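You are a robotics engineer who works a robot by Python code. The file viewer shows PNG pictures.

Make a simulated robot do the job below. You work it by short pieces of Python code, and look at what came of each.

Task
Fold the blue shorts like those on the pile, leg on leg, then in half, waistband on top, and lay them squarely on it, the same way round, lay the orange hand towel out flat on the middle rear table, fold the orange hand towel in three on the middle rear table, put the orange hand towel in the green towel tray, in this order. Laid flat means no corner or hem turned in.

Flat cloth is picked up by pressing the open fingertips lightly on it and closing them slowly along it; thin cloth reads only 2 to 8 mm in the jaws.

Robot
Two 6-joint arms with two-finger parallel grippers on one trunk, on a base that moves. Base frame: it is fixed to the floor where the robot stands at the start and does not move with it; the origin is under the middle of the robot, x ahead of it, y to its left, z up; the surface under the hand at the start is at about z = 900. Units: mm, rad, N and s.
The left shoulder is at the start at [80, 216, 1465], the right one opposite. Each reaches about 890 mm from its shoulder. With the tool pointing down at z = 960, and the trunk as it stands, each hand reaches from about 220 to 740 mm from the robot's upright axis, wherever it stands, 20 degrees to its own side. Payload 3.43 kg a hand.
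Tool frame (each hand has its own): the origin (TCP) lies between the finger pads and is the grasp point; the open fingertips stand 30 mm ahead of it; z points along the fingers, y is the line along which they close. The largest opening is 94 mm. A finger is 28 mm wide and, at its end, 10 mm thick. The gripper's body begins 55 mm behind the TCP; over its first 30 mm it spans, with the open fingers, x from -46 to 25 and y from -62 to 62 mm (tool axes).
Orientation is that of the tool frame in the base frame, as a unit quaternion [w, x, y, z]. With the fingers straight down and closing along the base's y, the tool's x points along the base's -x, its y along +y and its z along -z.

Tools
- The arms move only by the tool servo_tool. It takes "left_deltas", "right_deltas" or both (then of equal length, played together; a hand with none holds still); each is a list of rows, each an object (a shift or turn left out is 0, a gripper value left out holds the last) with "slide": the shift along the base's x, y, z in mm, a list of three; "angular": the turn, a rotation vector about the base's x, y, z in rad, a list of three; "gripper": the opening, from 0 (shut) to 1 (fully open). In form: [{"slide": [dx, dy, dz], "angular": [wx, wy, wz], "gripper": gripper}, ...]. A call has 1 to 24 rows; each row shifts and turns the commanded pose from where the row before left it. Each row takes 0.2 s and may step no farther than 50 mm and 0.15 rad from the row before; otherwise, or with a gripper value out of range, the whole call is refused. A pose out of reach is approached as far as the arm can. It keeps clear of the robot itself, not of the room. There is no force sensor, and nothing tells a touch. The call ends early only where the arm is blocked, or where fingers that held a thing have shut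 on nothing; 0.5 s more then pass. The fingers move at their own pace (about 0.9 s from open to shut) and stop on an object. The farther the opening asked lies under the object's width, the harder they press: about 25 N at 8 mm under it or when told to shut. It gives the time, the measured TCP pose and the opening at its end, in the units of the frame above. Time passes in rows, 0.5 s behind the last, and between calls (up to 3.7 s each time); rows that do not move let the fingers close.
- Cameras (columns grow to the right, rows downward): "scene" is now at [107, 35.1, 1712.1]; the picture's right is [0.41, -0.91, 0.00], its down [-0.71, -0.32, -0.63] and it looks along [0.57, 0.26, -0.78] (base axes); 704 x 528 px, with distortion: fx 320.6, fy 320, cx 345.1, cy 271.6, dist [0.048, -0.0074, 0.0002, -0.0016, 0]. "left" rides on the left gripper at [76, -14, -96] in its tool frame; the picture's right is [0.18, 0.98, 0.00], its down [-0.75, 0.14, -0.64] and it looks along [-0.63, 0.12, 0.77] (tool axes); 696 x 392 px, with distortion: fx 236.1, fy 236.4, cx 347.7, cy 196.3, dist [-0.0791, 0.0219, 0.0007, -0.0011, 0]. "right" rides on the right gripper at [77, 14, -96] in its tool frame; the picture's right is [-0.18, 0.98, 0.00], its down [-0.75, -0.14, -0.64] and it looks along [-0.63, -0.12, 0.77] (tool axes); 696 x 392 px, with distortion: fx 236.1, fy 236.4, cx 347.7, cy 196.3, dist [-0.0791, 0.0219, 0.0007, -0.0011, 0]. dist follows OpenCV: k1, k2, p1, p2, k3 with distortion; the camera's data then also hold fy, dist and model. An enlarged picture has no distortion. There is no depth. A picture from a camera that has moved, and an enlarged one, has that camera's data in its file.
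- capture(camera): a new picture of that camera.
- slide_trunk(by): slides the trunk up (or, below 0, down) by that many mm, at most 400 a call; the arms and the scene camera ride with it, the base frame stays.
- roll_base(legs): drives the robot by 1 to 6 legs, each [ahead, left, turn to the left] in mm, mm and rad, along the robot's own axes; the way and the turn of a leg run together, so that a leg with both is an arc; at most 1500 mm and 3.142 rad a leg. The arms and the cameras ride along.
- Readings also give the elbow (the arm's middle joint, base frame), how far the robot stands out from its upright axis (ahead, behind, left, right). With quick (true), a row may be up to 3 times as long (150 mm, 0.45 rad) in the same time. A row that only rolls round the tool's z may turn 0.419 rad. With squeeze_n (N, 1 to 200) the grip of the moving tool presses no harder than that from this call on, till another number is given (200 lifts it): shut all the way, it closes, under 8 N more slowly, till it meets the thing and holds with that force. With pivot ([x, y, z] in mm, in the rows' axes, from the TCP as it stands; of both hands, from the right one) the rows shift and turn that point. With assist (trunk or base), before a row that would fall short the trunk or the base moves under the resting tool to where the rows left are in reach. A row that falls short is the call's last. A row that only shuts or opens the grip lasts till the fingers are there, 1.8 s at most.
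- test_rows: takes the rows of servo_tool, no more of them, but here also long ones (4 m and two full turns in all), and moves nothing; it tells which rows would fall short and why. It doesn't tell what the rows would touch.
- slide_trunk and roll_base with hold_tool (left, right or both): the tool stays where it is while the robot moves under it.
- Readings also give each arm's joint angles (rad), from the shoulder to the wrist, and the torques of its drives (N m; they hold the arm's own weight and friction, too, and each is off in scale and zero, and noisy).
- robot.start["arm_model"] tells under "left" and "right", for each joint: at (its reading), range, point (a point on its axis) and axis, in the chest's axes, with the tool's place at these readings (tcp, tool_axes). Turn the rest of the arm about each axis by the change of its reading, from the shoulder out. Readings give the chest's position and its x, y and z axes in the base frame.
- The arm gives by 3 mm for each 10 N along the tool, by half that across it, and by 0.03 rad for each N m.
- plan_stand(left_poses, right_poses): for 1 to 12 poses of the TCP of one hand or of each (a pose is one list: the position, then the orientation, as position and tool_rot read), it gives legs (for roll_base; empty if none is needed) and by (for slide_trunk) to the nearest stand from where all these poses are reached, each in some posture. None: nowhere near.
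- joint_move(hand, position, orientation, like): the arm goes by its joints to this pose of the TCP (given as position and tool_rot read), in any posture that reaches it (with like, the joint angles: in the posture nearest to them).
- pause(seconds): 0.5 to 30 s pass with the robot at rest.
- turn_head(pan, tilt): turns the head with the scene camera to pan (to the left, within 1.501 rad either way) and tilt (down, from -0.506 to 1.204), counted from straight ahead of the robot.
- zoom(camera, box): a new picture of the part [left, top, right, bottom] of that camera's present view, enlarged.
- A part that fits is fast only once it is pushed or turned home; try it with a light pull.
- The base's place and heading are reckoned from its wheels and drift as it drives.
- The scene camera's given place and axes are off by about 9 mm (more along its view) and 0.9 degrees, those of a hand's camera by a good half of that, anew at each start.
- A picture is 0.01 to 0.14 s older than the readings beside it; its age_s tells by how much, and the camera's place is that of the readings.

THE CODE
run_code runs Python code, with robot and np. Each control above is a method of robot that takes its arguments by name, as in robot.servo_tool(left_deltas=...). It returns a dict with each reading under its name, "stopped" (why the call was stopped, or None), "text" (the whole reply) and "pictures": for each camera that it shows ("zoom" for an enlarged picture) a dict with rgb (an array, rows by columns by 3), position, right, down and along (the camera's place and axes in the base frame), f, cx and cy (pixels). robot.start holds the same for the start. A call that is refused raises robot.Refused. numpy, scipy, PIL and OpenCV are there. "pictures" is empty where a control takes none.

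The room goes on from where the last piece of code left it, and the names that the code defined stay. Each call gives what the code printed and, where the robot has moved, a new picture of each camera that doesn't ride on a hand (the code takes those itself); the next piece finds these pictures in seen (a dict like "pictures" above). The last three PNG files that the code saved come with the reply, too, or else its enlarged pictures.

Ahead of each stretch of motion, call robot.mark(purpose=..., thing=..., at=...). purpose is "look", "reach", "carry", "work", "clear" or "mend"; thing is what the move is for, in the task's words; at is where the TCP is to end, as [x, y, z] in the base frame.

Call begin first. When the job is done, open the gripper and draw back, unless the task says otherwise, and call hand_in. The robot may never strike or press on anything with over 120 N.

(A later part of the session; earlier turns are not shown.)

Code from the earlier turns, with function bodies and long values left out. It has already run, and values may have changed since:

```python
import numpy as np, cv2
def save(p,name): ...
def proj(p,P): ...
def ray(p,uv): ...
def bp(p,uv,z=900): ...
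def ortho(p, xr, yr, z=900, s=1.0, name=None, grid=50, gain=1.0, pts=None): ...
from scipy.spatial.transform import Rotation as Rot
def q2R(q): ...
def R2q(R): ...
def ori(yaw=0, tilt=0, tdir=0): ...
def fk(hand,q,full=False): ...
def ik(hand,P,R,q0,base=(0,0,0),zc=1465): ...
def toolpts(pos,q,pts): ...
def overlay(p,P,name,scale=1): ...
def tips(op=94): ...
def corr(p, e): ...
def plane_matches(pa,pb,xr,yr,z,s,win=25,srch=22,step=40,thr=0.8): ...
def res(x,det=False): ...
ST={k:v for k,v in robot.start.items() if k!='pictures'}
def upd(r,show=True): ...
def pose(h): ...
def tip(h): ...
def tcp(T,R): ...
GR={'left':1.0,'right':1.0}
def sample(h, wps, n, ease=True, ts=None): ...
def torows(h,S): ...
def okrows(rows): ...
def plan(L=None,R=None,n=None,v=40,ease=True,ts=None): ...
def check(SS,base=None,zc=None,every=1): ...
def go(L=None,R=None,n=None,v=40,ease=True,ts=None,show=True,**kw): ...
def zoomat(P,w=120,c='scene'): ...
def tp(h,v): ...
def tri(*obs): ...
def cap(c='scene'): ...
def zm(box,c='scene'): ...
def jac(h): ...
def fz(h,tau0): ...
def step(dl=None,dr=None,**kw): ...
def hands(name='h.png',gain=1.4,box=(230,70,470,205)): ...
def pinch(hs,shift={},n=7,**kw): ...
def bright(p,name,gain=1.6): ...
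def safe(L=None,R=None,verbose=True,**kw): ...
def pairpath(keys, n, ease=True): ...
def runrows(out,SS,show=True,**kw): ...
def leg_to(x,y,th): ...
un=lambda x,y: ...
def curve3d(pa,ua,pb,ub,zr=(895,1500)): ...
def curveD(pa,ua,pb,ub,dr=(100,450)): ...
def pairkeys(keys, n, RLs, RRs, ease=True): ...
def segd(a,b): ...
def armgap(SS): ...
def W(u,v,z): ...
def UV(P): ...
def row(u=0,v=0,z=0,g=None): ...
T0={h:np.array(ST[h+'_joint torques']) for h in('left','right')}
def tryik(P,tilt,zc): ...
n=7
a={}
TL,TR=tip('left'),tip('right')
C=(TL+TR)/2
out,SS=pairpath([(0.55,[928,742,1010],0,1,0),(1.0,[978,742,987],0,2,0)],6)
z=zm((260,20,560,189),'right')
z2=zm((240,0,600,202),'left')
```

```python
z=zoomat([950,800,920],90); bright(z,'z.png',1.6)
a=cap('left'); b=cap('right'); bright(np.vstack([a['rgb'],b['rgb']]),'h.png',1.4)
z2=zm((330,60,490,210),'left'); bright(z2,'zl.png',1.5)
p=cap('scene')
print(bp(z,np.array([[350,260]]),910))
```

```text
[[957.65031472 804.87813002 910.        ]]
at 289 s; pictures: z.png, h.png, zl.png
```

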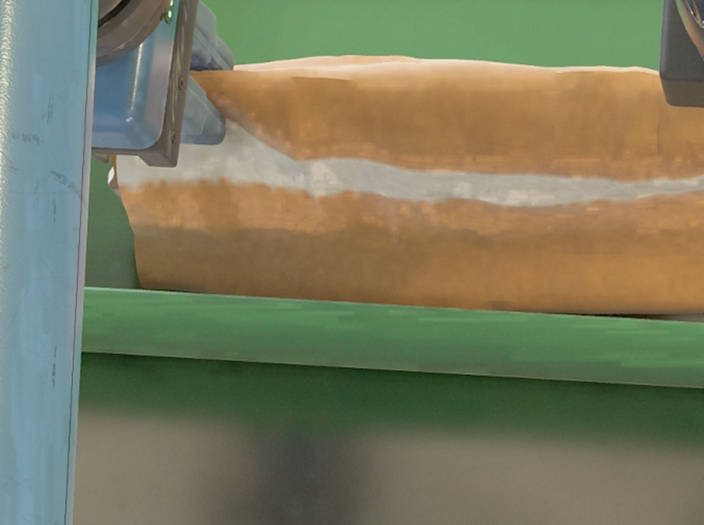

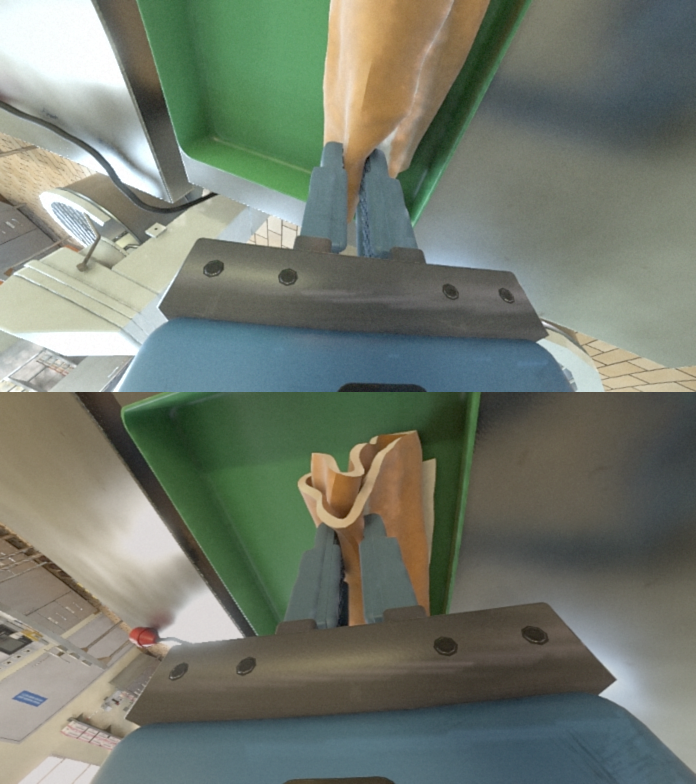

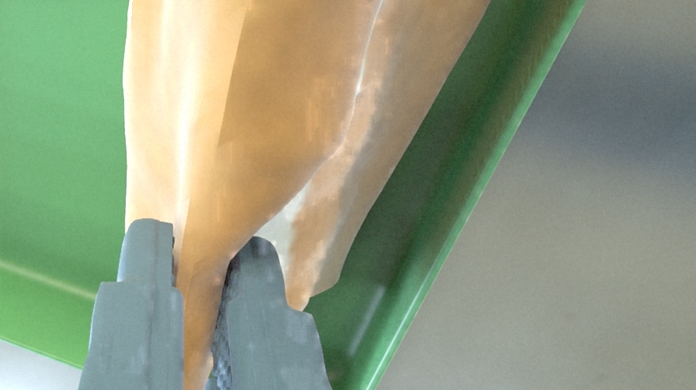

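```python
robot.mark(purpose='carry',thing='orange hand towel',at=[1038,741,948])
upd(robot.slide_trunk(by=-130,hold_tool='both'))
TL,TR=tip('left'),tip('right'); C=(TL+TR)/2; print(C)
out,SS=pairpath([(0.5,[1014,741.5,960],0,1,0),(1.0,[1046,741,932],0,2,-0.5)],6)
check(SS); runrows(out,SS)
for h in('left','right'): T0[h]=np.array(ST[h+'_joint torques'])
z=zoomat([1020,740,930],170); bright(z,'z.png',1.4)
z=zm((240,20,560,200),'right'); bright(z,'zr.png',1.3)
z2=zm((240,0,600,202),'left'); bright(z2,'zl.png',1.3)
```

```text
t 291.2 stopped None base [367.8, 573.2, 0.088] chest z 1352.9
  left [965.2, 854.1, 1015.9] tip [974.7 854.3 987.4] open 13.4 q [0.031, 0.468, 0.0, 1.759, 0.033, -1.906, 1.491] tau [1.24, 15.36, 0.38, 6.83, -0.6, 0.57, 0.0]
  right [969.5, 629.3, 1015.4] tip [979.6 629.7 987.1] open 13.1 q [-0.456, 0.539, 0.0, 1.627, -0.169, -1.861, -1.133] tau [2.57, 14.32, -1.63, 6.0, -0.67, 0.15, 0.04]
[977.14112234 741.96660102 987.29577351]
left 6 rows; worst 0.0 qmin [ 0.02  0.49  0.    1.38  0.03 -1.86  1.49] qmax [ 0.03  0.57  0.    1.7   0.03 -1.6   1.5 ] elbow low [ 630.  819. 1051.]
right 6 rows; worst 0.0 qmin [-0.44  0.56  0.    1.25 -0.17 -1.81 -1.14] qmax [-0.4   0.64  0.    1.56 -0.16 -1.55 -1.14] elbow low [ 660.  479. 1066.]
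t 293.5 stopped None base [367.8, 573.2, 0.088] chest z 1352.9
  left [1032.3, 853.0, 959.4] tip [1042.9  853.2  931.3] open 13.4 q [0.016, 0.555, 0.0, 1.408, 0.031, -1.606, 1.501] tau [1.13, 17.28, 0.36, 7.49, -0.56, 0.52, 0.03]
  right [1036.8, 628.9, 959.2] tip [1047.8  629.3  931.3] open 13.1 q [-0.398, 0.625, 0.0, 1.281, -0.162, -1.564, -1.138] tau [2.04, 15.17, -1.66, 6.96, -0.61, 0.34, 0.02]
at 293 s; pictures: scene, z.png, zr.png, zl.png
```

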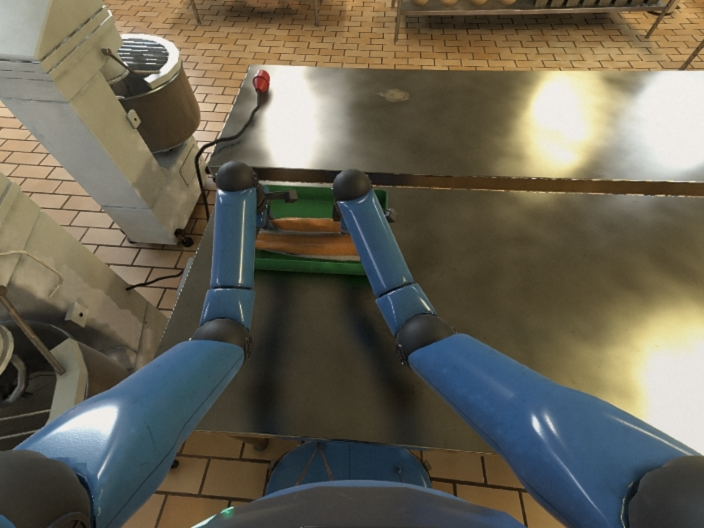

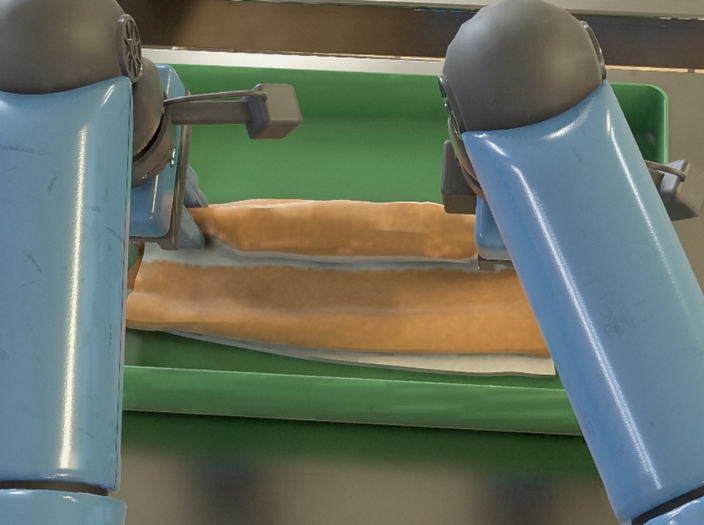

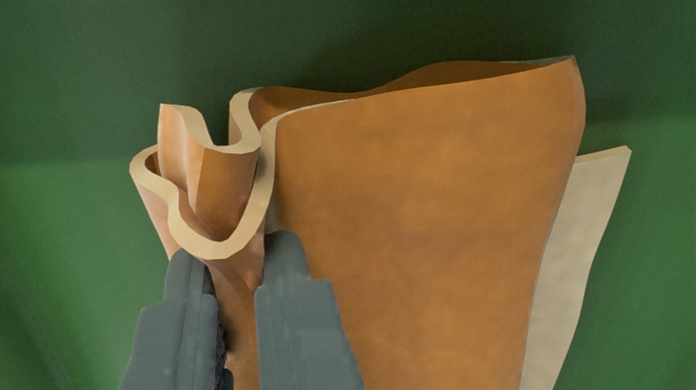

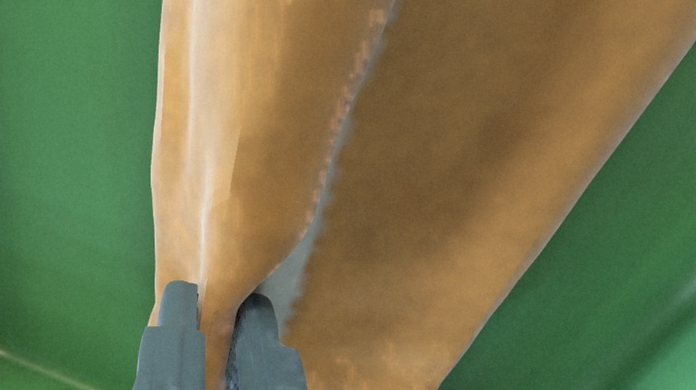

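```python
TL,TR=tip('left'),tip('right'); C=(TL+TR)/2
out,SS=pairpath([(1.0,[C[0]-1,C[1],917.5],0,0,-0.5)],3)
runrows(out,SS)
print({h:round(fz(h,T0[h]),1) for h in ('left','right')})
z=zoomat([1040,740,920],150); bright(z,'z.png',1.4)
z=zm((240,40,480,175),'right'); bright(z,'zr.png',1.3)
z2=zm((220,0,520,200),'left'); bright(z2,'zl.png',1.3)
```

```text
t 294.5 stopped None base [367.8, 573.2, 0.088] chest z 1353.1
  left [1031.2, 852.0, 948.9] tip [1041.9  852.2  920.9] open 13.4 q [0.014, 0.543, 0.0, 1.389, 0.03, -1.571, 1.501] tau [0.39, 14.71, 0.36, 5.7, -0.34, 0.0, 0.01]
  right [1035.6, 628.9, 950.7] tip [1047.   629.3  922.9] open 12.8 q [-0.401, 0.614, 0.0, 1.267, -0.169, -1.531, -1.129] tau [0.43, 10.24, -1.58, 3.41, 0.0, -0.32, 0.03]
{'left': 4.4, 'right': 8.3}
at 294 s; pictures: scene, z.png, zr.png, zl.png
```

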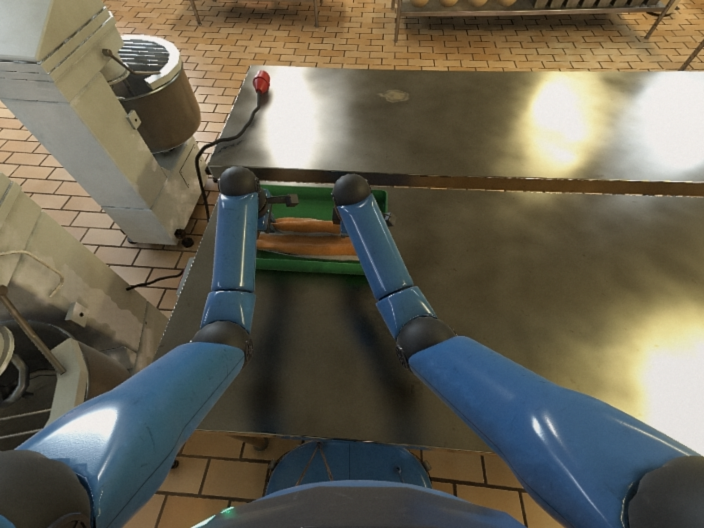

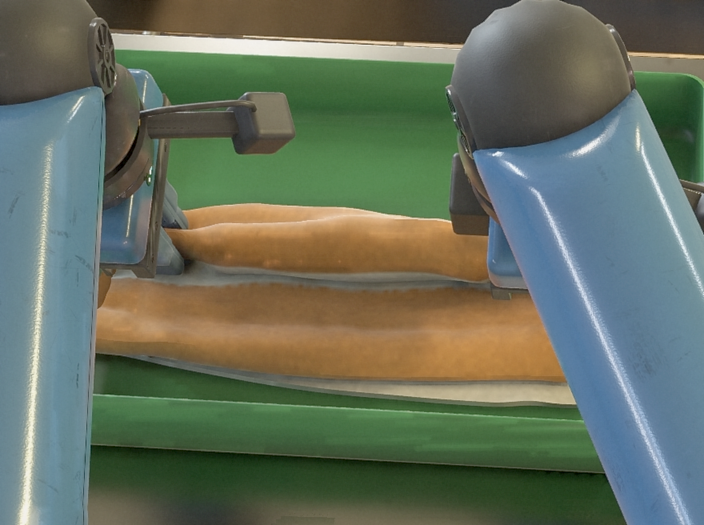

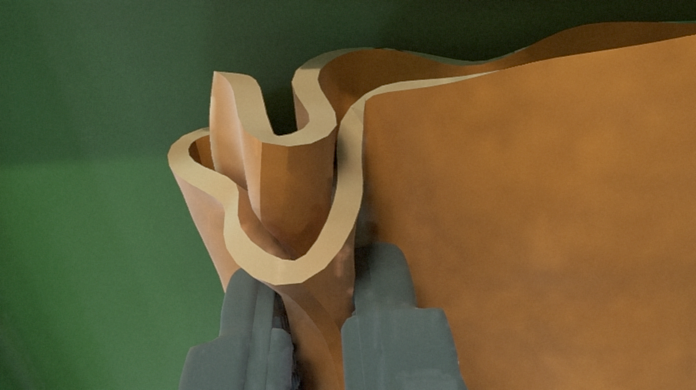

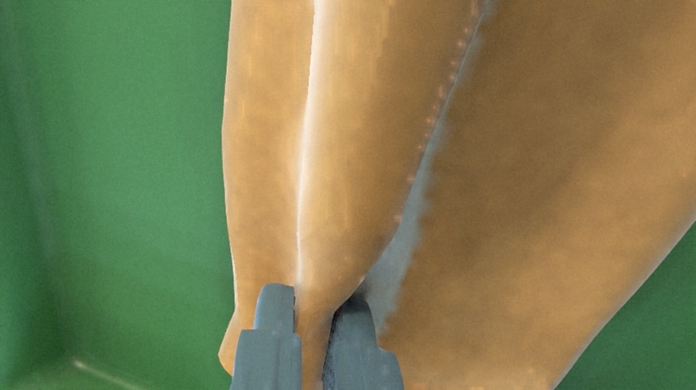

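```python
robot.mark(purpose='clear',thing='orange hand towel',at=[1065,741,947])
SS={}; n=6
for h in('left','right'):
    T=tip(h); t0=21.0; w0=13.0
    Nx=T[0]-w0/2*np.cos(np.radians(t0)); S=[]
    for i in range(1,n+1):
        u=i/n; w=w0+(64-w0)*u; t=t0+(6-t0)*u; tr=np.radians(t)
        mid=np.array([Nx+w/2*np.cos(tr),T[1]+0.6*u,913.5+(10+w/2)*np.sin(tr)])
        R_=ori(91.5,t,1.5); S.append((tcp(mid,R_),R_,w/94))
    SS[h]=S
out={h+'_deltas':torows(h,SS[h]) for h in SS}
print(out['right_deltas'][:2]); check(SS); runrows(out,SS)
print({h:round(fz(h,T0[h]),1) for h in ('left','right')})
z=zoomat([1040,740,920],150); bright(z,'z.png',1.4)
z=zm((200,20,600,245),'right'); bright(z,'zr.png',1.3)
z2=zm((200,0,600,225),'left'); bright(z2,'zl.png',1.3)
```

```text
[{'slide': [5.97, 0.21, -2.17], 'angular': [-0.00374, 0.06548, -9e-05], 'gripper': 0.2287}, {'slide': [5.47, 0.13, 0.7], 'angular': [-0.00114, 0.04362, 0.0], 'gripper': 0.3191}]
left 6 rows; worst 0.0 qmin [ 0.    0.6   0.    0.86  0.01 -1.62  1.5 ] qmax [ 0.01  0.86  0.    1.31  0.02 -1.58  1.5 ] elbow low [ 661.  819. 1074.]
right 6 rows; worst 0.0 qmin [-0.39  0.68  0.    0.62 -0.14 -1.56 -1.17] qmax [-0.34  0.97  0.    1.15 -0.04 -1.5  -1.14] elbow low [ 695.  483. 1096.]
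t 296.1 stopped None base [367.6, 573.2, 0.088] chest z 1352.9
  left [1063.4, 854.0, 947.4] tip [1066.4  854.1  917.6] open 63.7 q [0.003, 0.841, 0.0, 0.883, 0.007, -1.623, 1.51] tau [-0.63, 18.24, 0.37, 6.14, -0.03, 0.47, 0.01]
  right [1068.3, 629.8, 946.6] tip [1071.   629.7  916.7] open 64.3 q [-0.337, 0.965, 0.0, 0.637, -0.038, -1.524, -1.175] tau [1.23, 14.79, -1.13, 4.8, -0.23, 0.55, 0.01]
{'left': -0.3, 'right': 1.8}
at 296 s; pictures: scene, z.png, zr.png, zl.png
```

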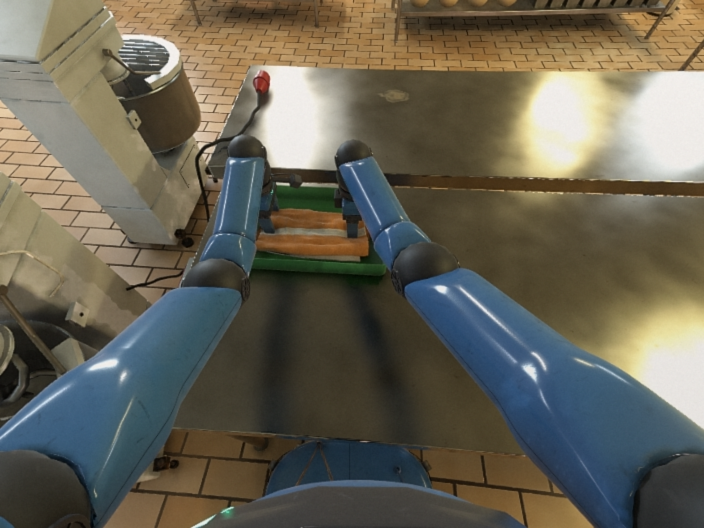

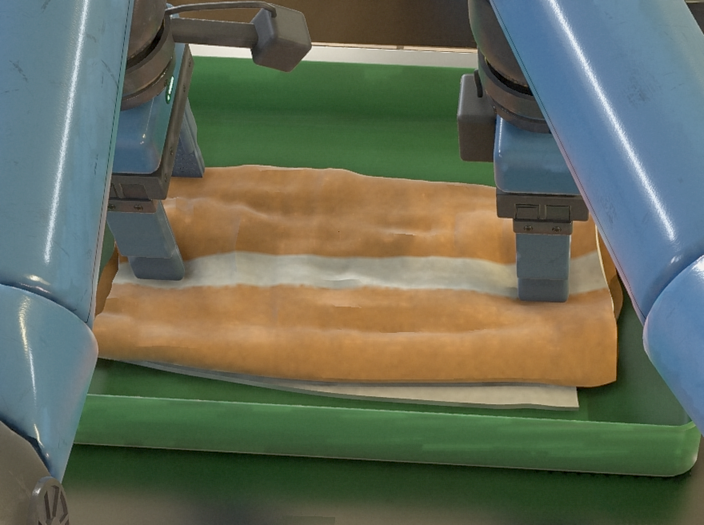

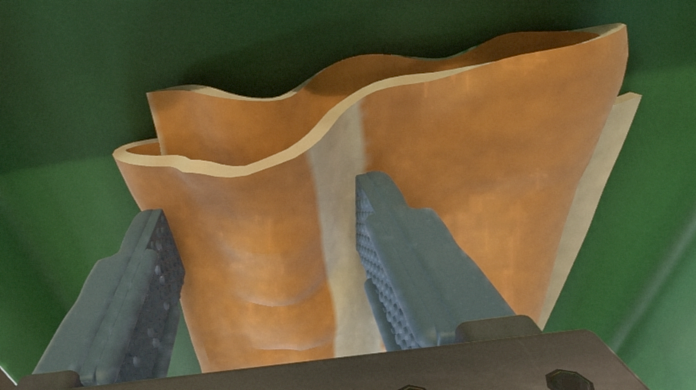

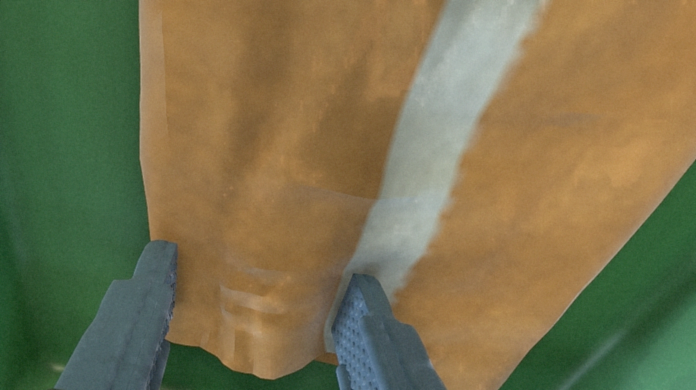

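```python
robot.mark(purpose='clear',thing='orange hand towel',at=[950,742,1090])
L=[((1064,854,950),ori(91.5,9,1.5),None),((1030,875,1020),ori(91.5,24,1.5),None),((965,945,1070),ori(91.5,42,1.5),0.9)]
R=[((1069,630,950),ori(91.5,9,1.5),None),((1030,595,1020),ori(91.5,24,1.5),None),((965,480,1070),ori(91.5,42,1.5),0.9)]
out,SS=plan(L,R,n=10); check(SS)
print(robot.test_rows(**out)['text'][:600])
```

```text
left 10 rows; worst 0.0 qmin [ 0.01  0.38  0.    0.95  0.01 -1.79  1.35] qmax [ 0.28  0.83  0.    2.04  0.23 -1.65  1.51] elbow low [ 586.  856. 1031.]
right 10 rows; worst 0.0 qmin [-0.36  0.28  0.    0.75 -0.22 -1.83 -1.39] qmax [-0.22  0.93  0.    2.2  -0.05 -1.57 -1.17] elbow low [ 596.  407. 1015.]
every row is in reach
at 296 s; pictures: scene
```

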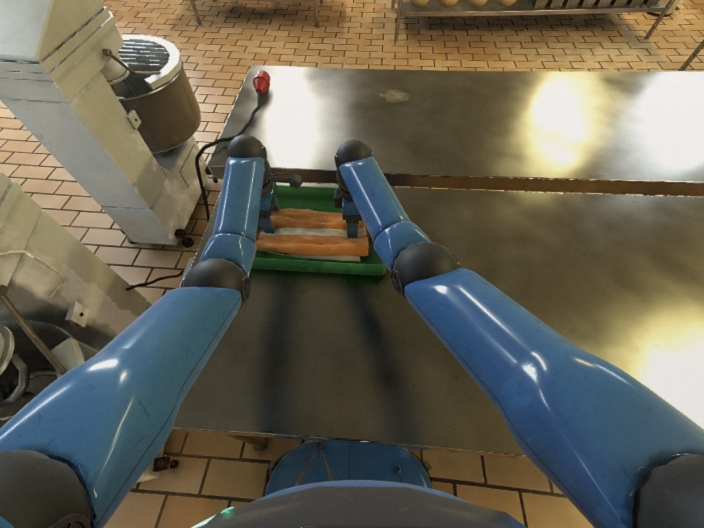

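```python
runrows(out,SS)
z=zoomat([1040,740,920],170); bright(z,'z.png',1.3)
ortho(z,(900,1200),(520,960),z=912,s=2.0,name='o.png',gain=1.3)
a=cap('left'); b=cap('right'); bright(np.vstack([a['rgb'],b['rgb']]),'h.png',1.4)
```

```text
t 299.0 stopped None base [367.8, 573.2, 0.088] chest z 1352.9
  left [946.5, 943.5, 1089.9] tip [ 966.6  944.1 1067.6] open 84.5 q [0.274, 0.37, 0.0, 2.051, 0.223, -1.712, 1.342] tau [-0.54, 13.87, 0.37, 5.96, 0.07, 0.7, 0.03]
  right [945.8, 478.9, 1088.3] tip [ 966.1  479.6 1066.3] open 85.1 q [-0.22, 0.257, 0.0, 2.222, -0.187, -1.749, -1.398] tau [0.01, 9.8, -1.36, 5.18, -0.14, 0.56, 0.04]
at 299 s; pictures: scene, z.png, o.png, h.png
```

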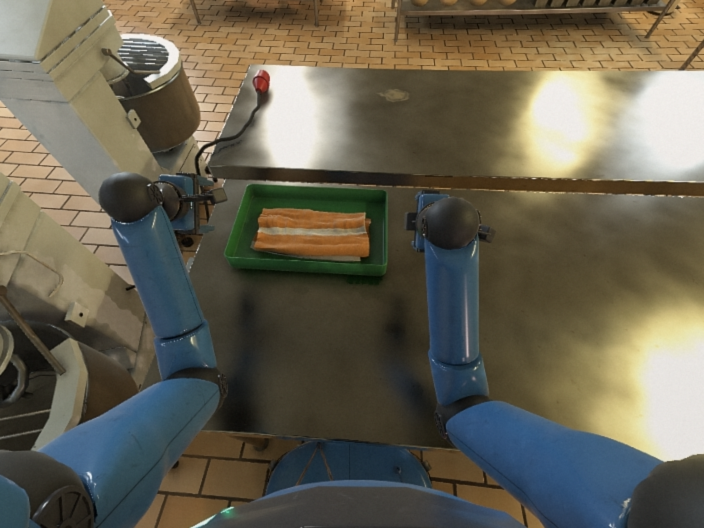

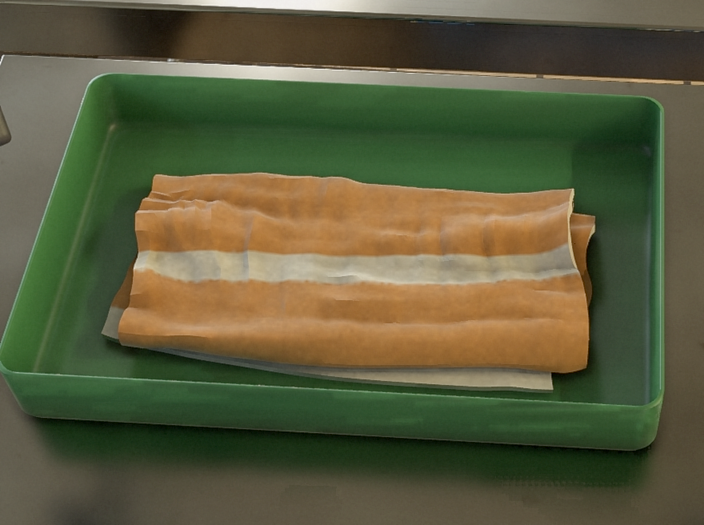

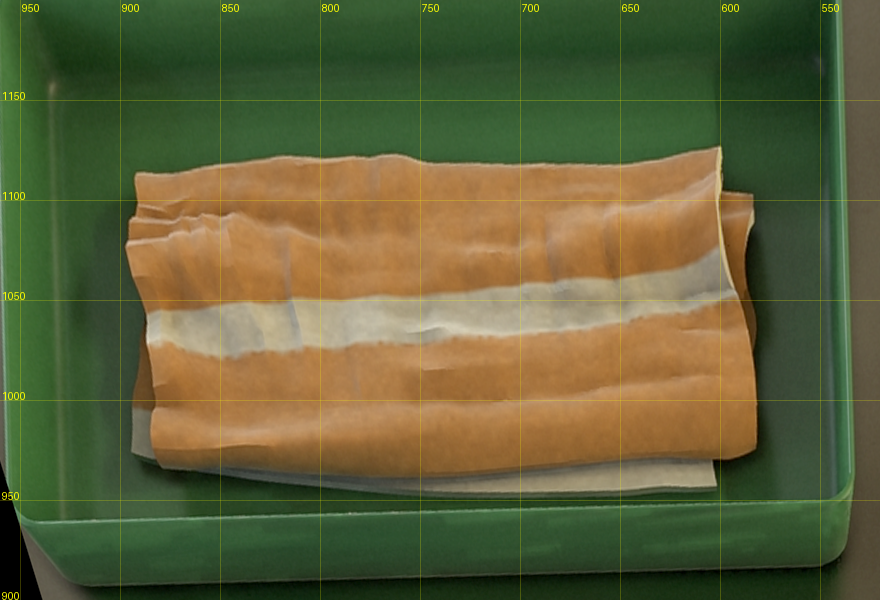

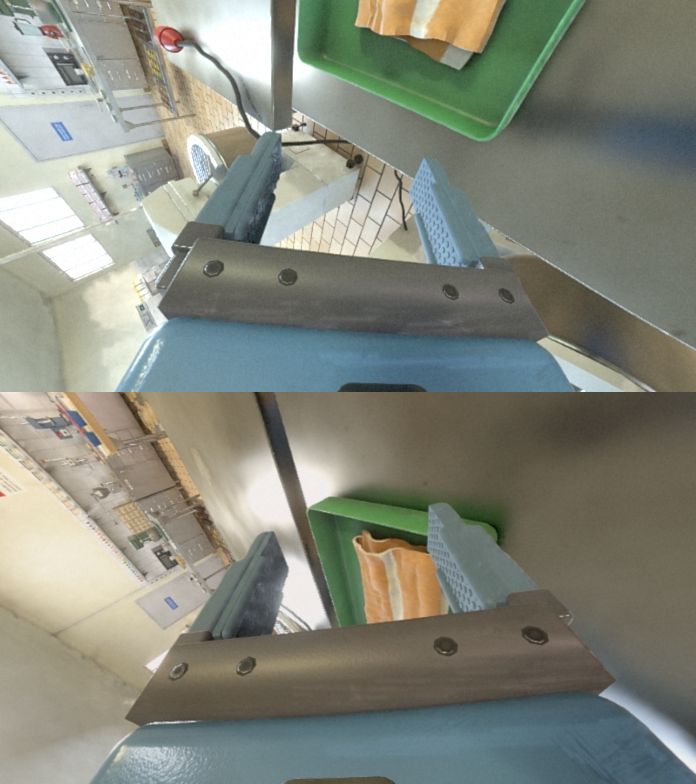

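```python
zr=zm((330,115,480,240),'right'); zl=zm((335,0,535,100),'left')
bright(zr,'zr.png',1.2); bright(zl,'zl.png',1.2)
z=zoomat([1040,740,920],170)
print('rim corners',bp(z,np.array([[95,73],[662,97],[664,402],[-2,372]]),950).round())
robot.mark(purpose='look',thing='blue shorts on the pile',at=[946,479,1088])
upd(robot.turn_head(pan=-1.3,tilt=0.55),False)
z=zoomat([810,-515,940],150); bright(z,'z.png',1.5)
```

```text
rim corners [[1169.  940.  950.]
 [1181.  544.  950.]
 [ 928.  535.  950.]
 [ 913.  931.  950.]]
at 301 s; pictures: scene, zr.png, zl.png, z.png
```

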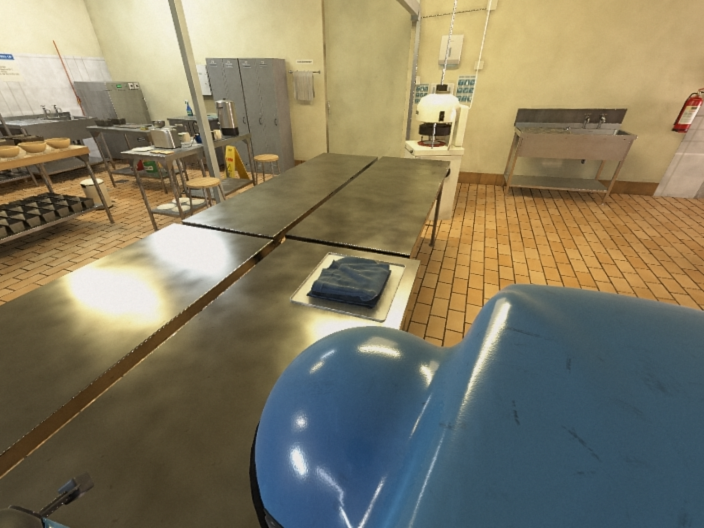

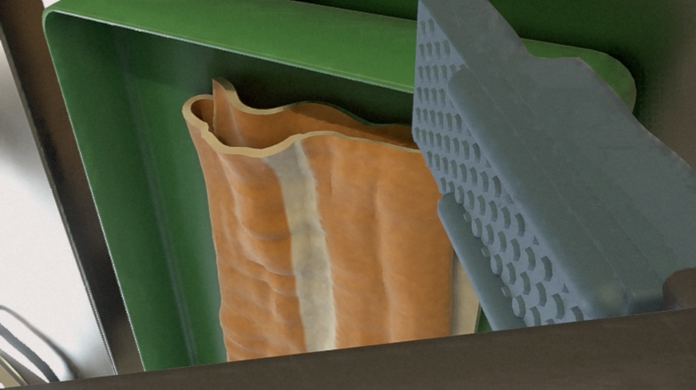

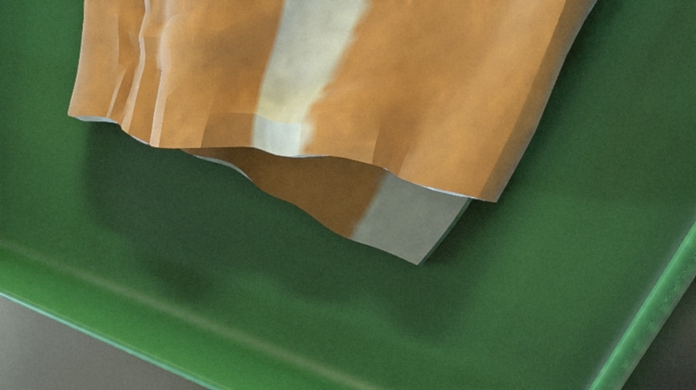

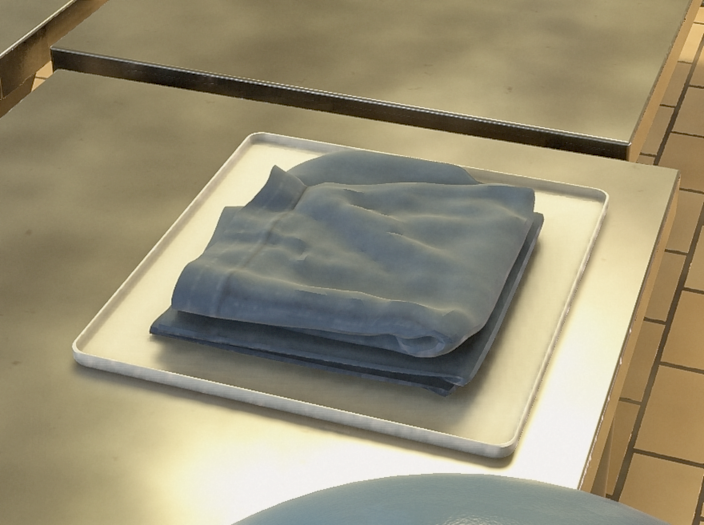

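Request:
hand_in()

```text
Handed in.
```

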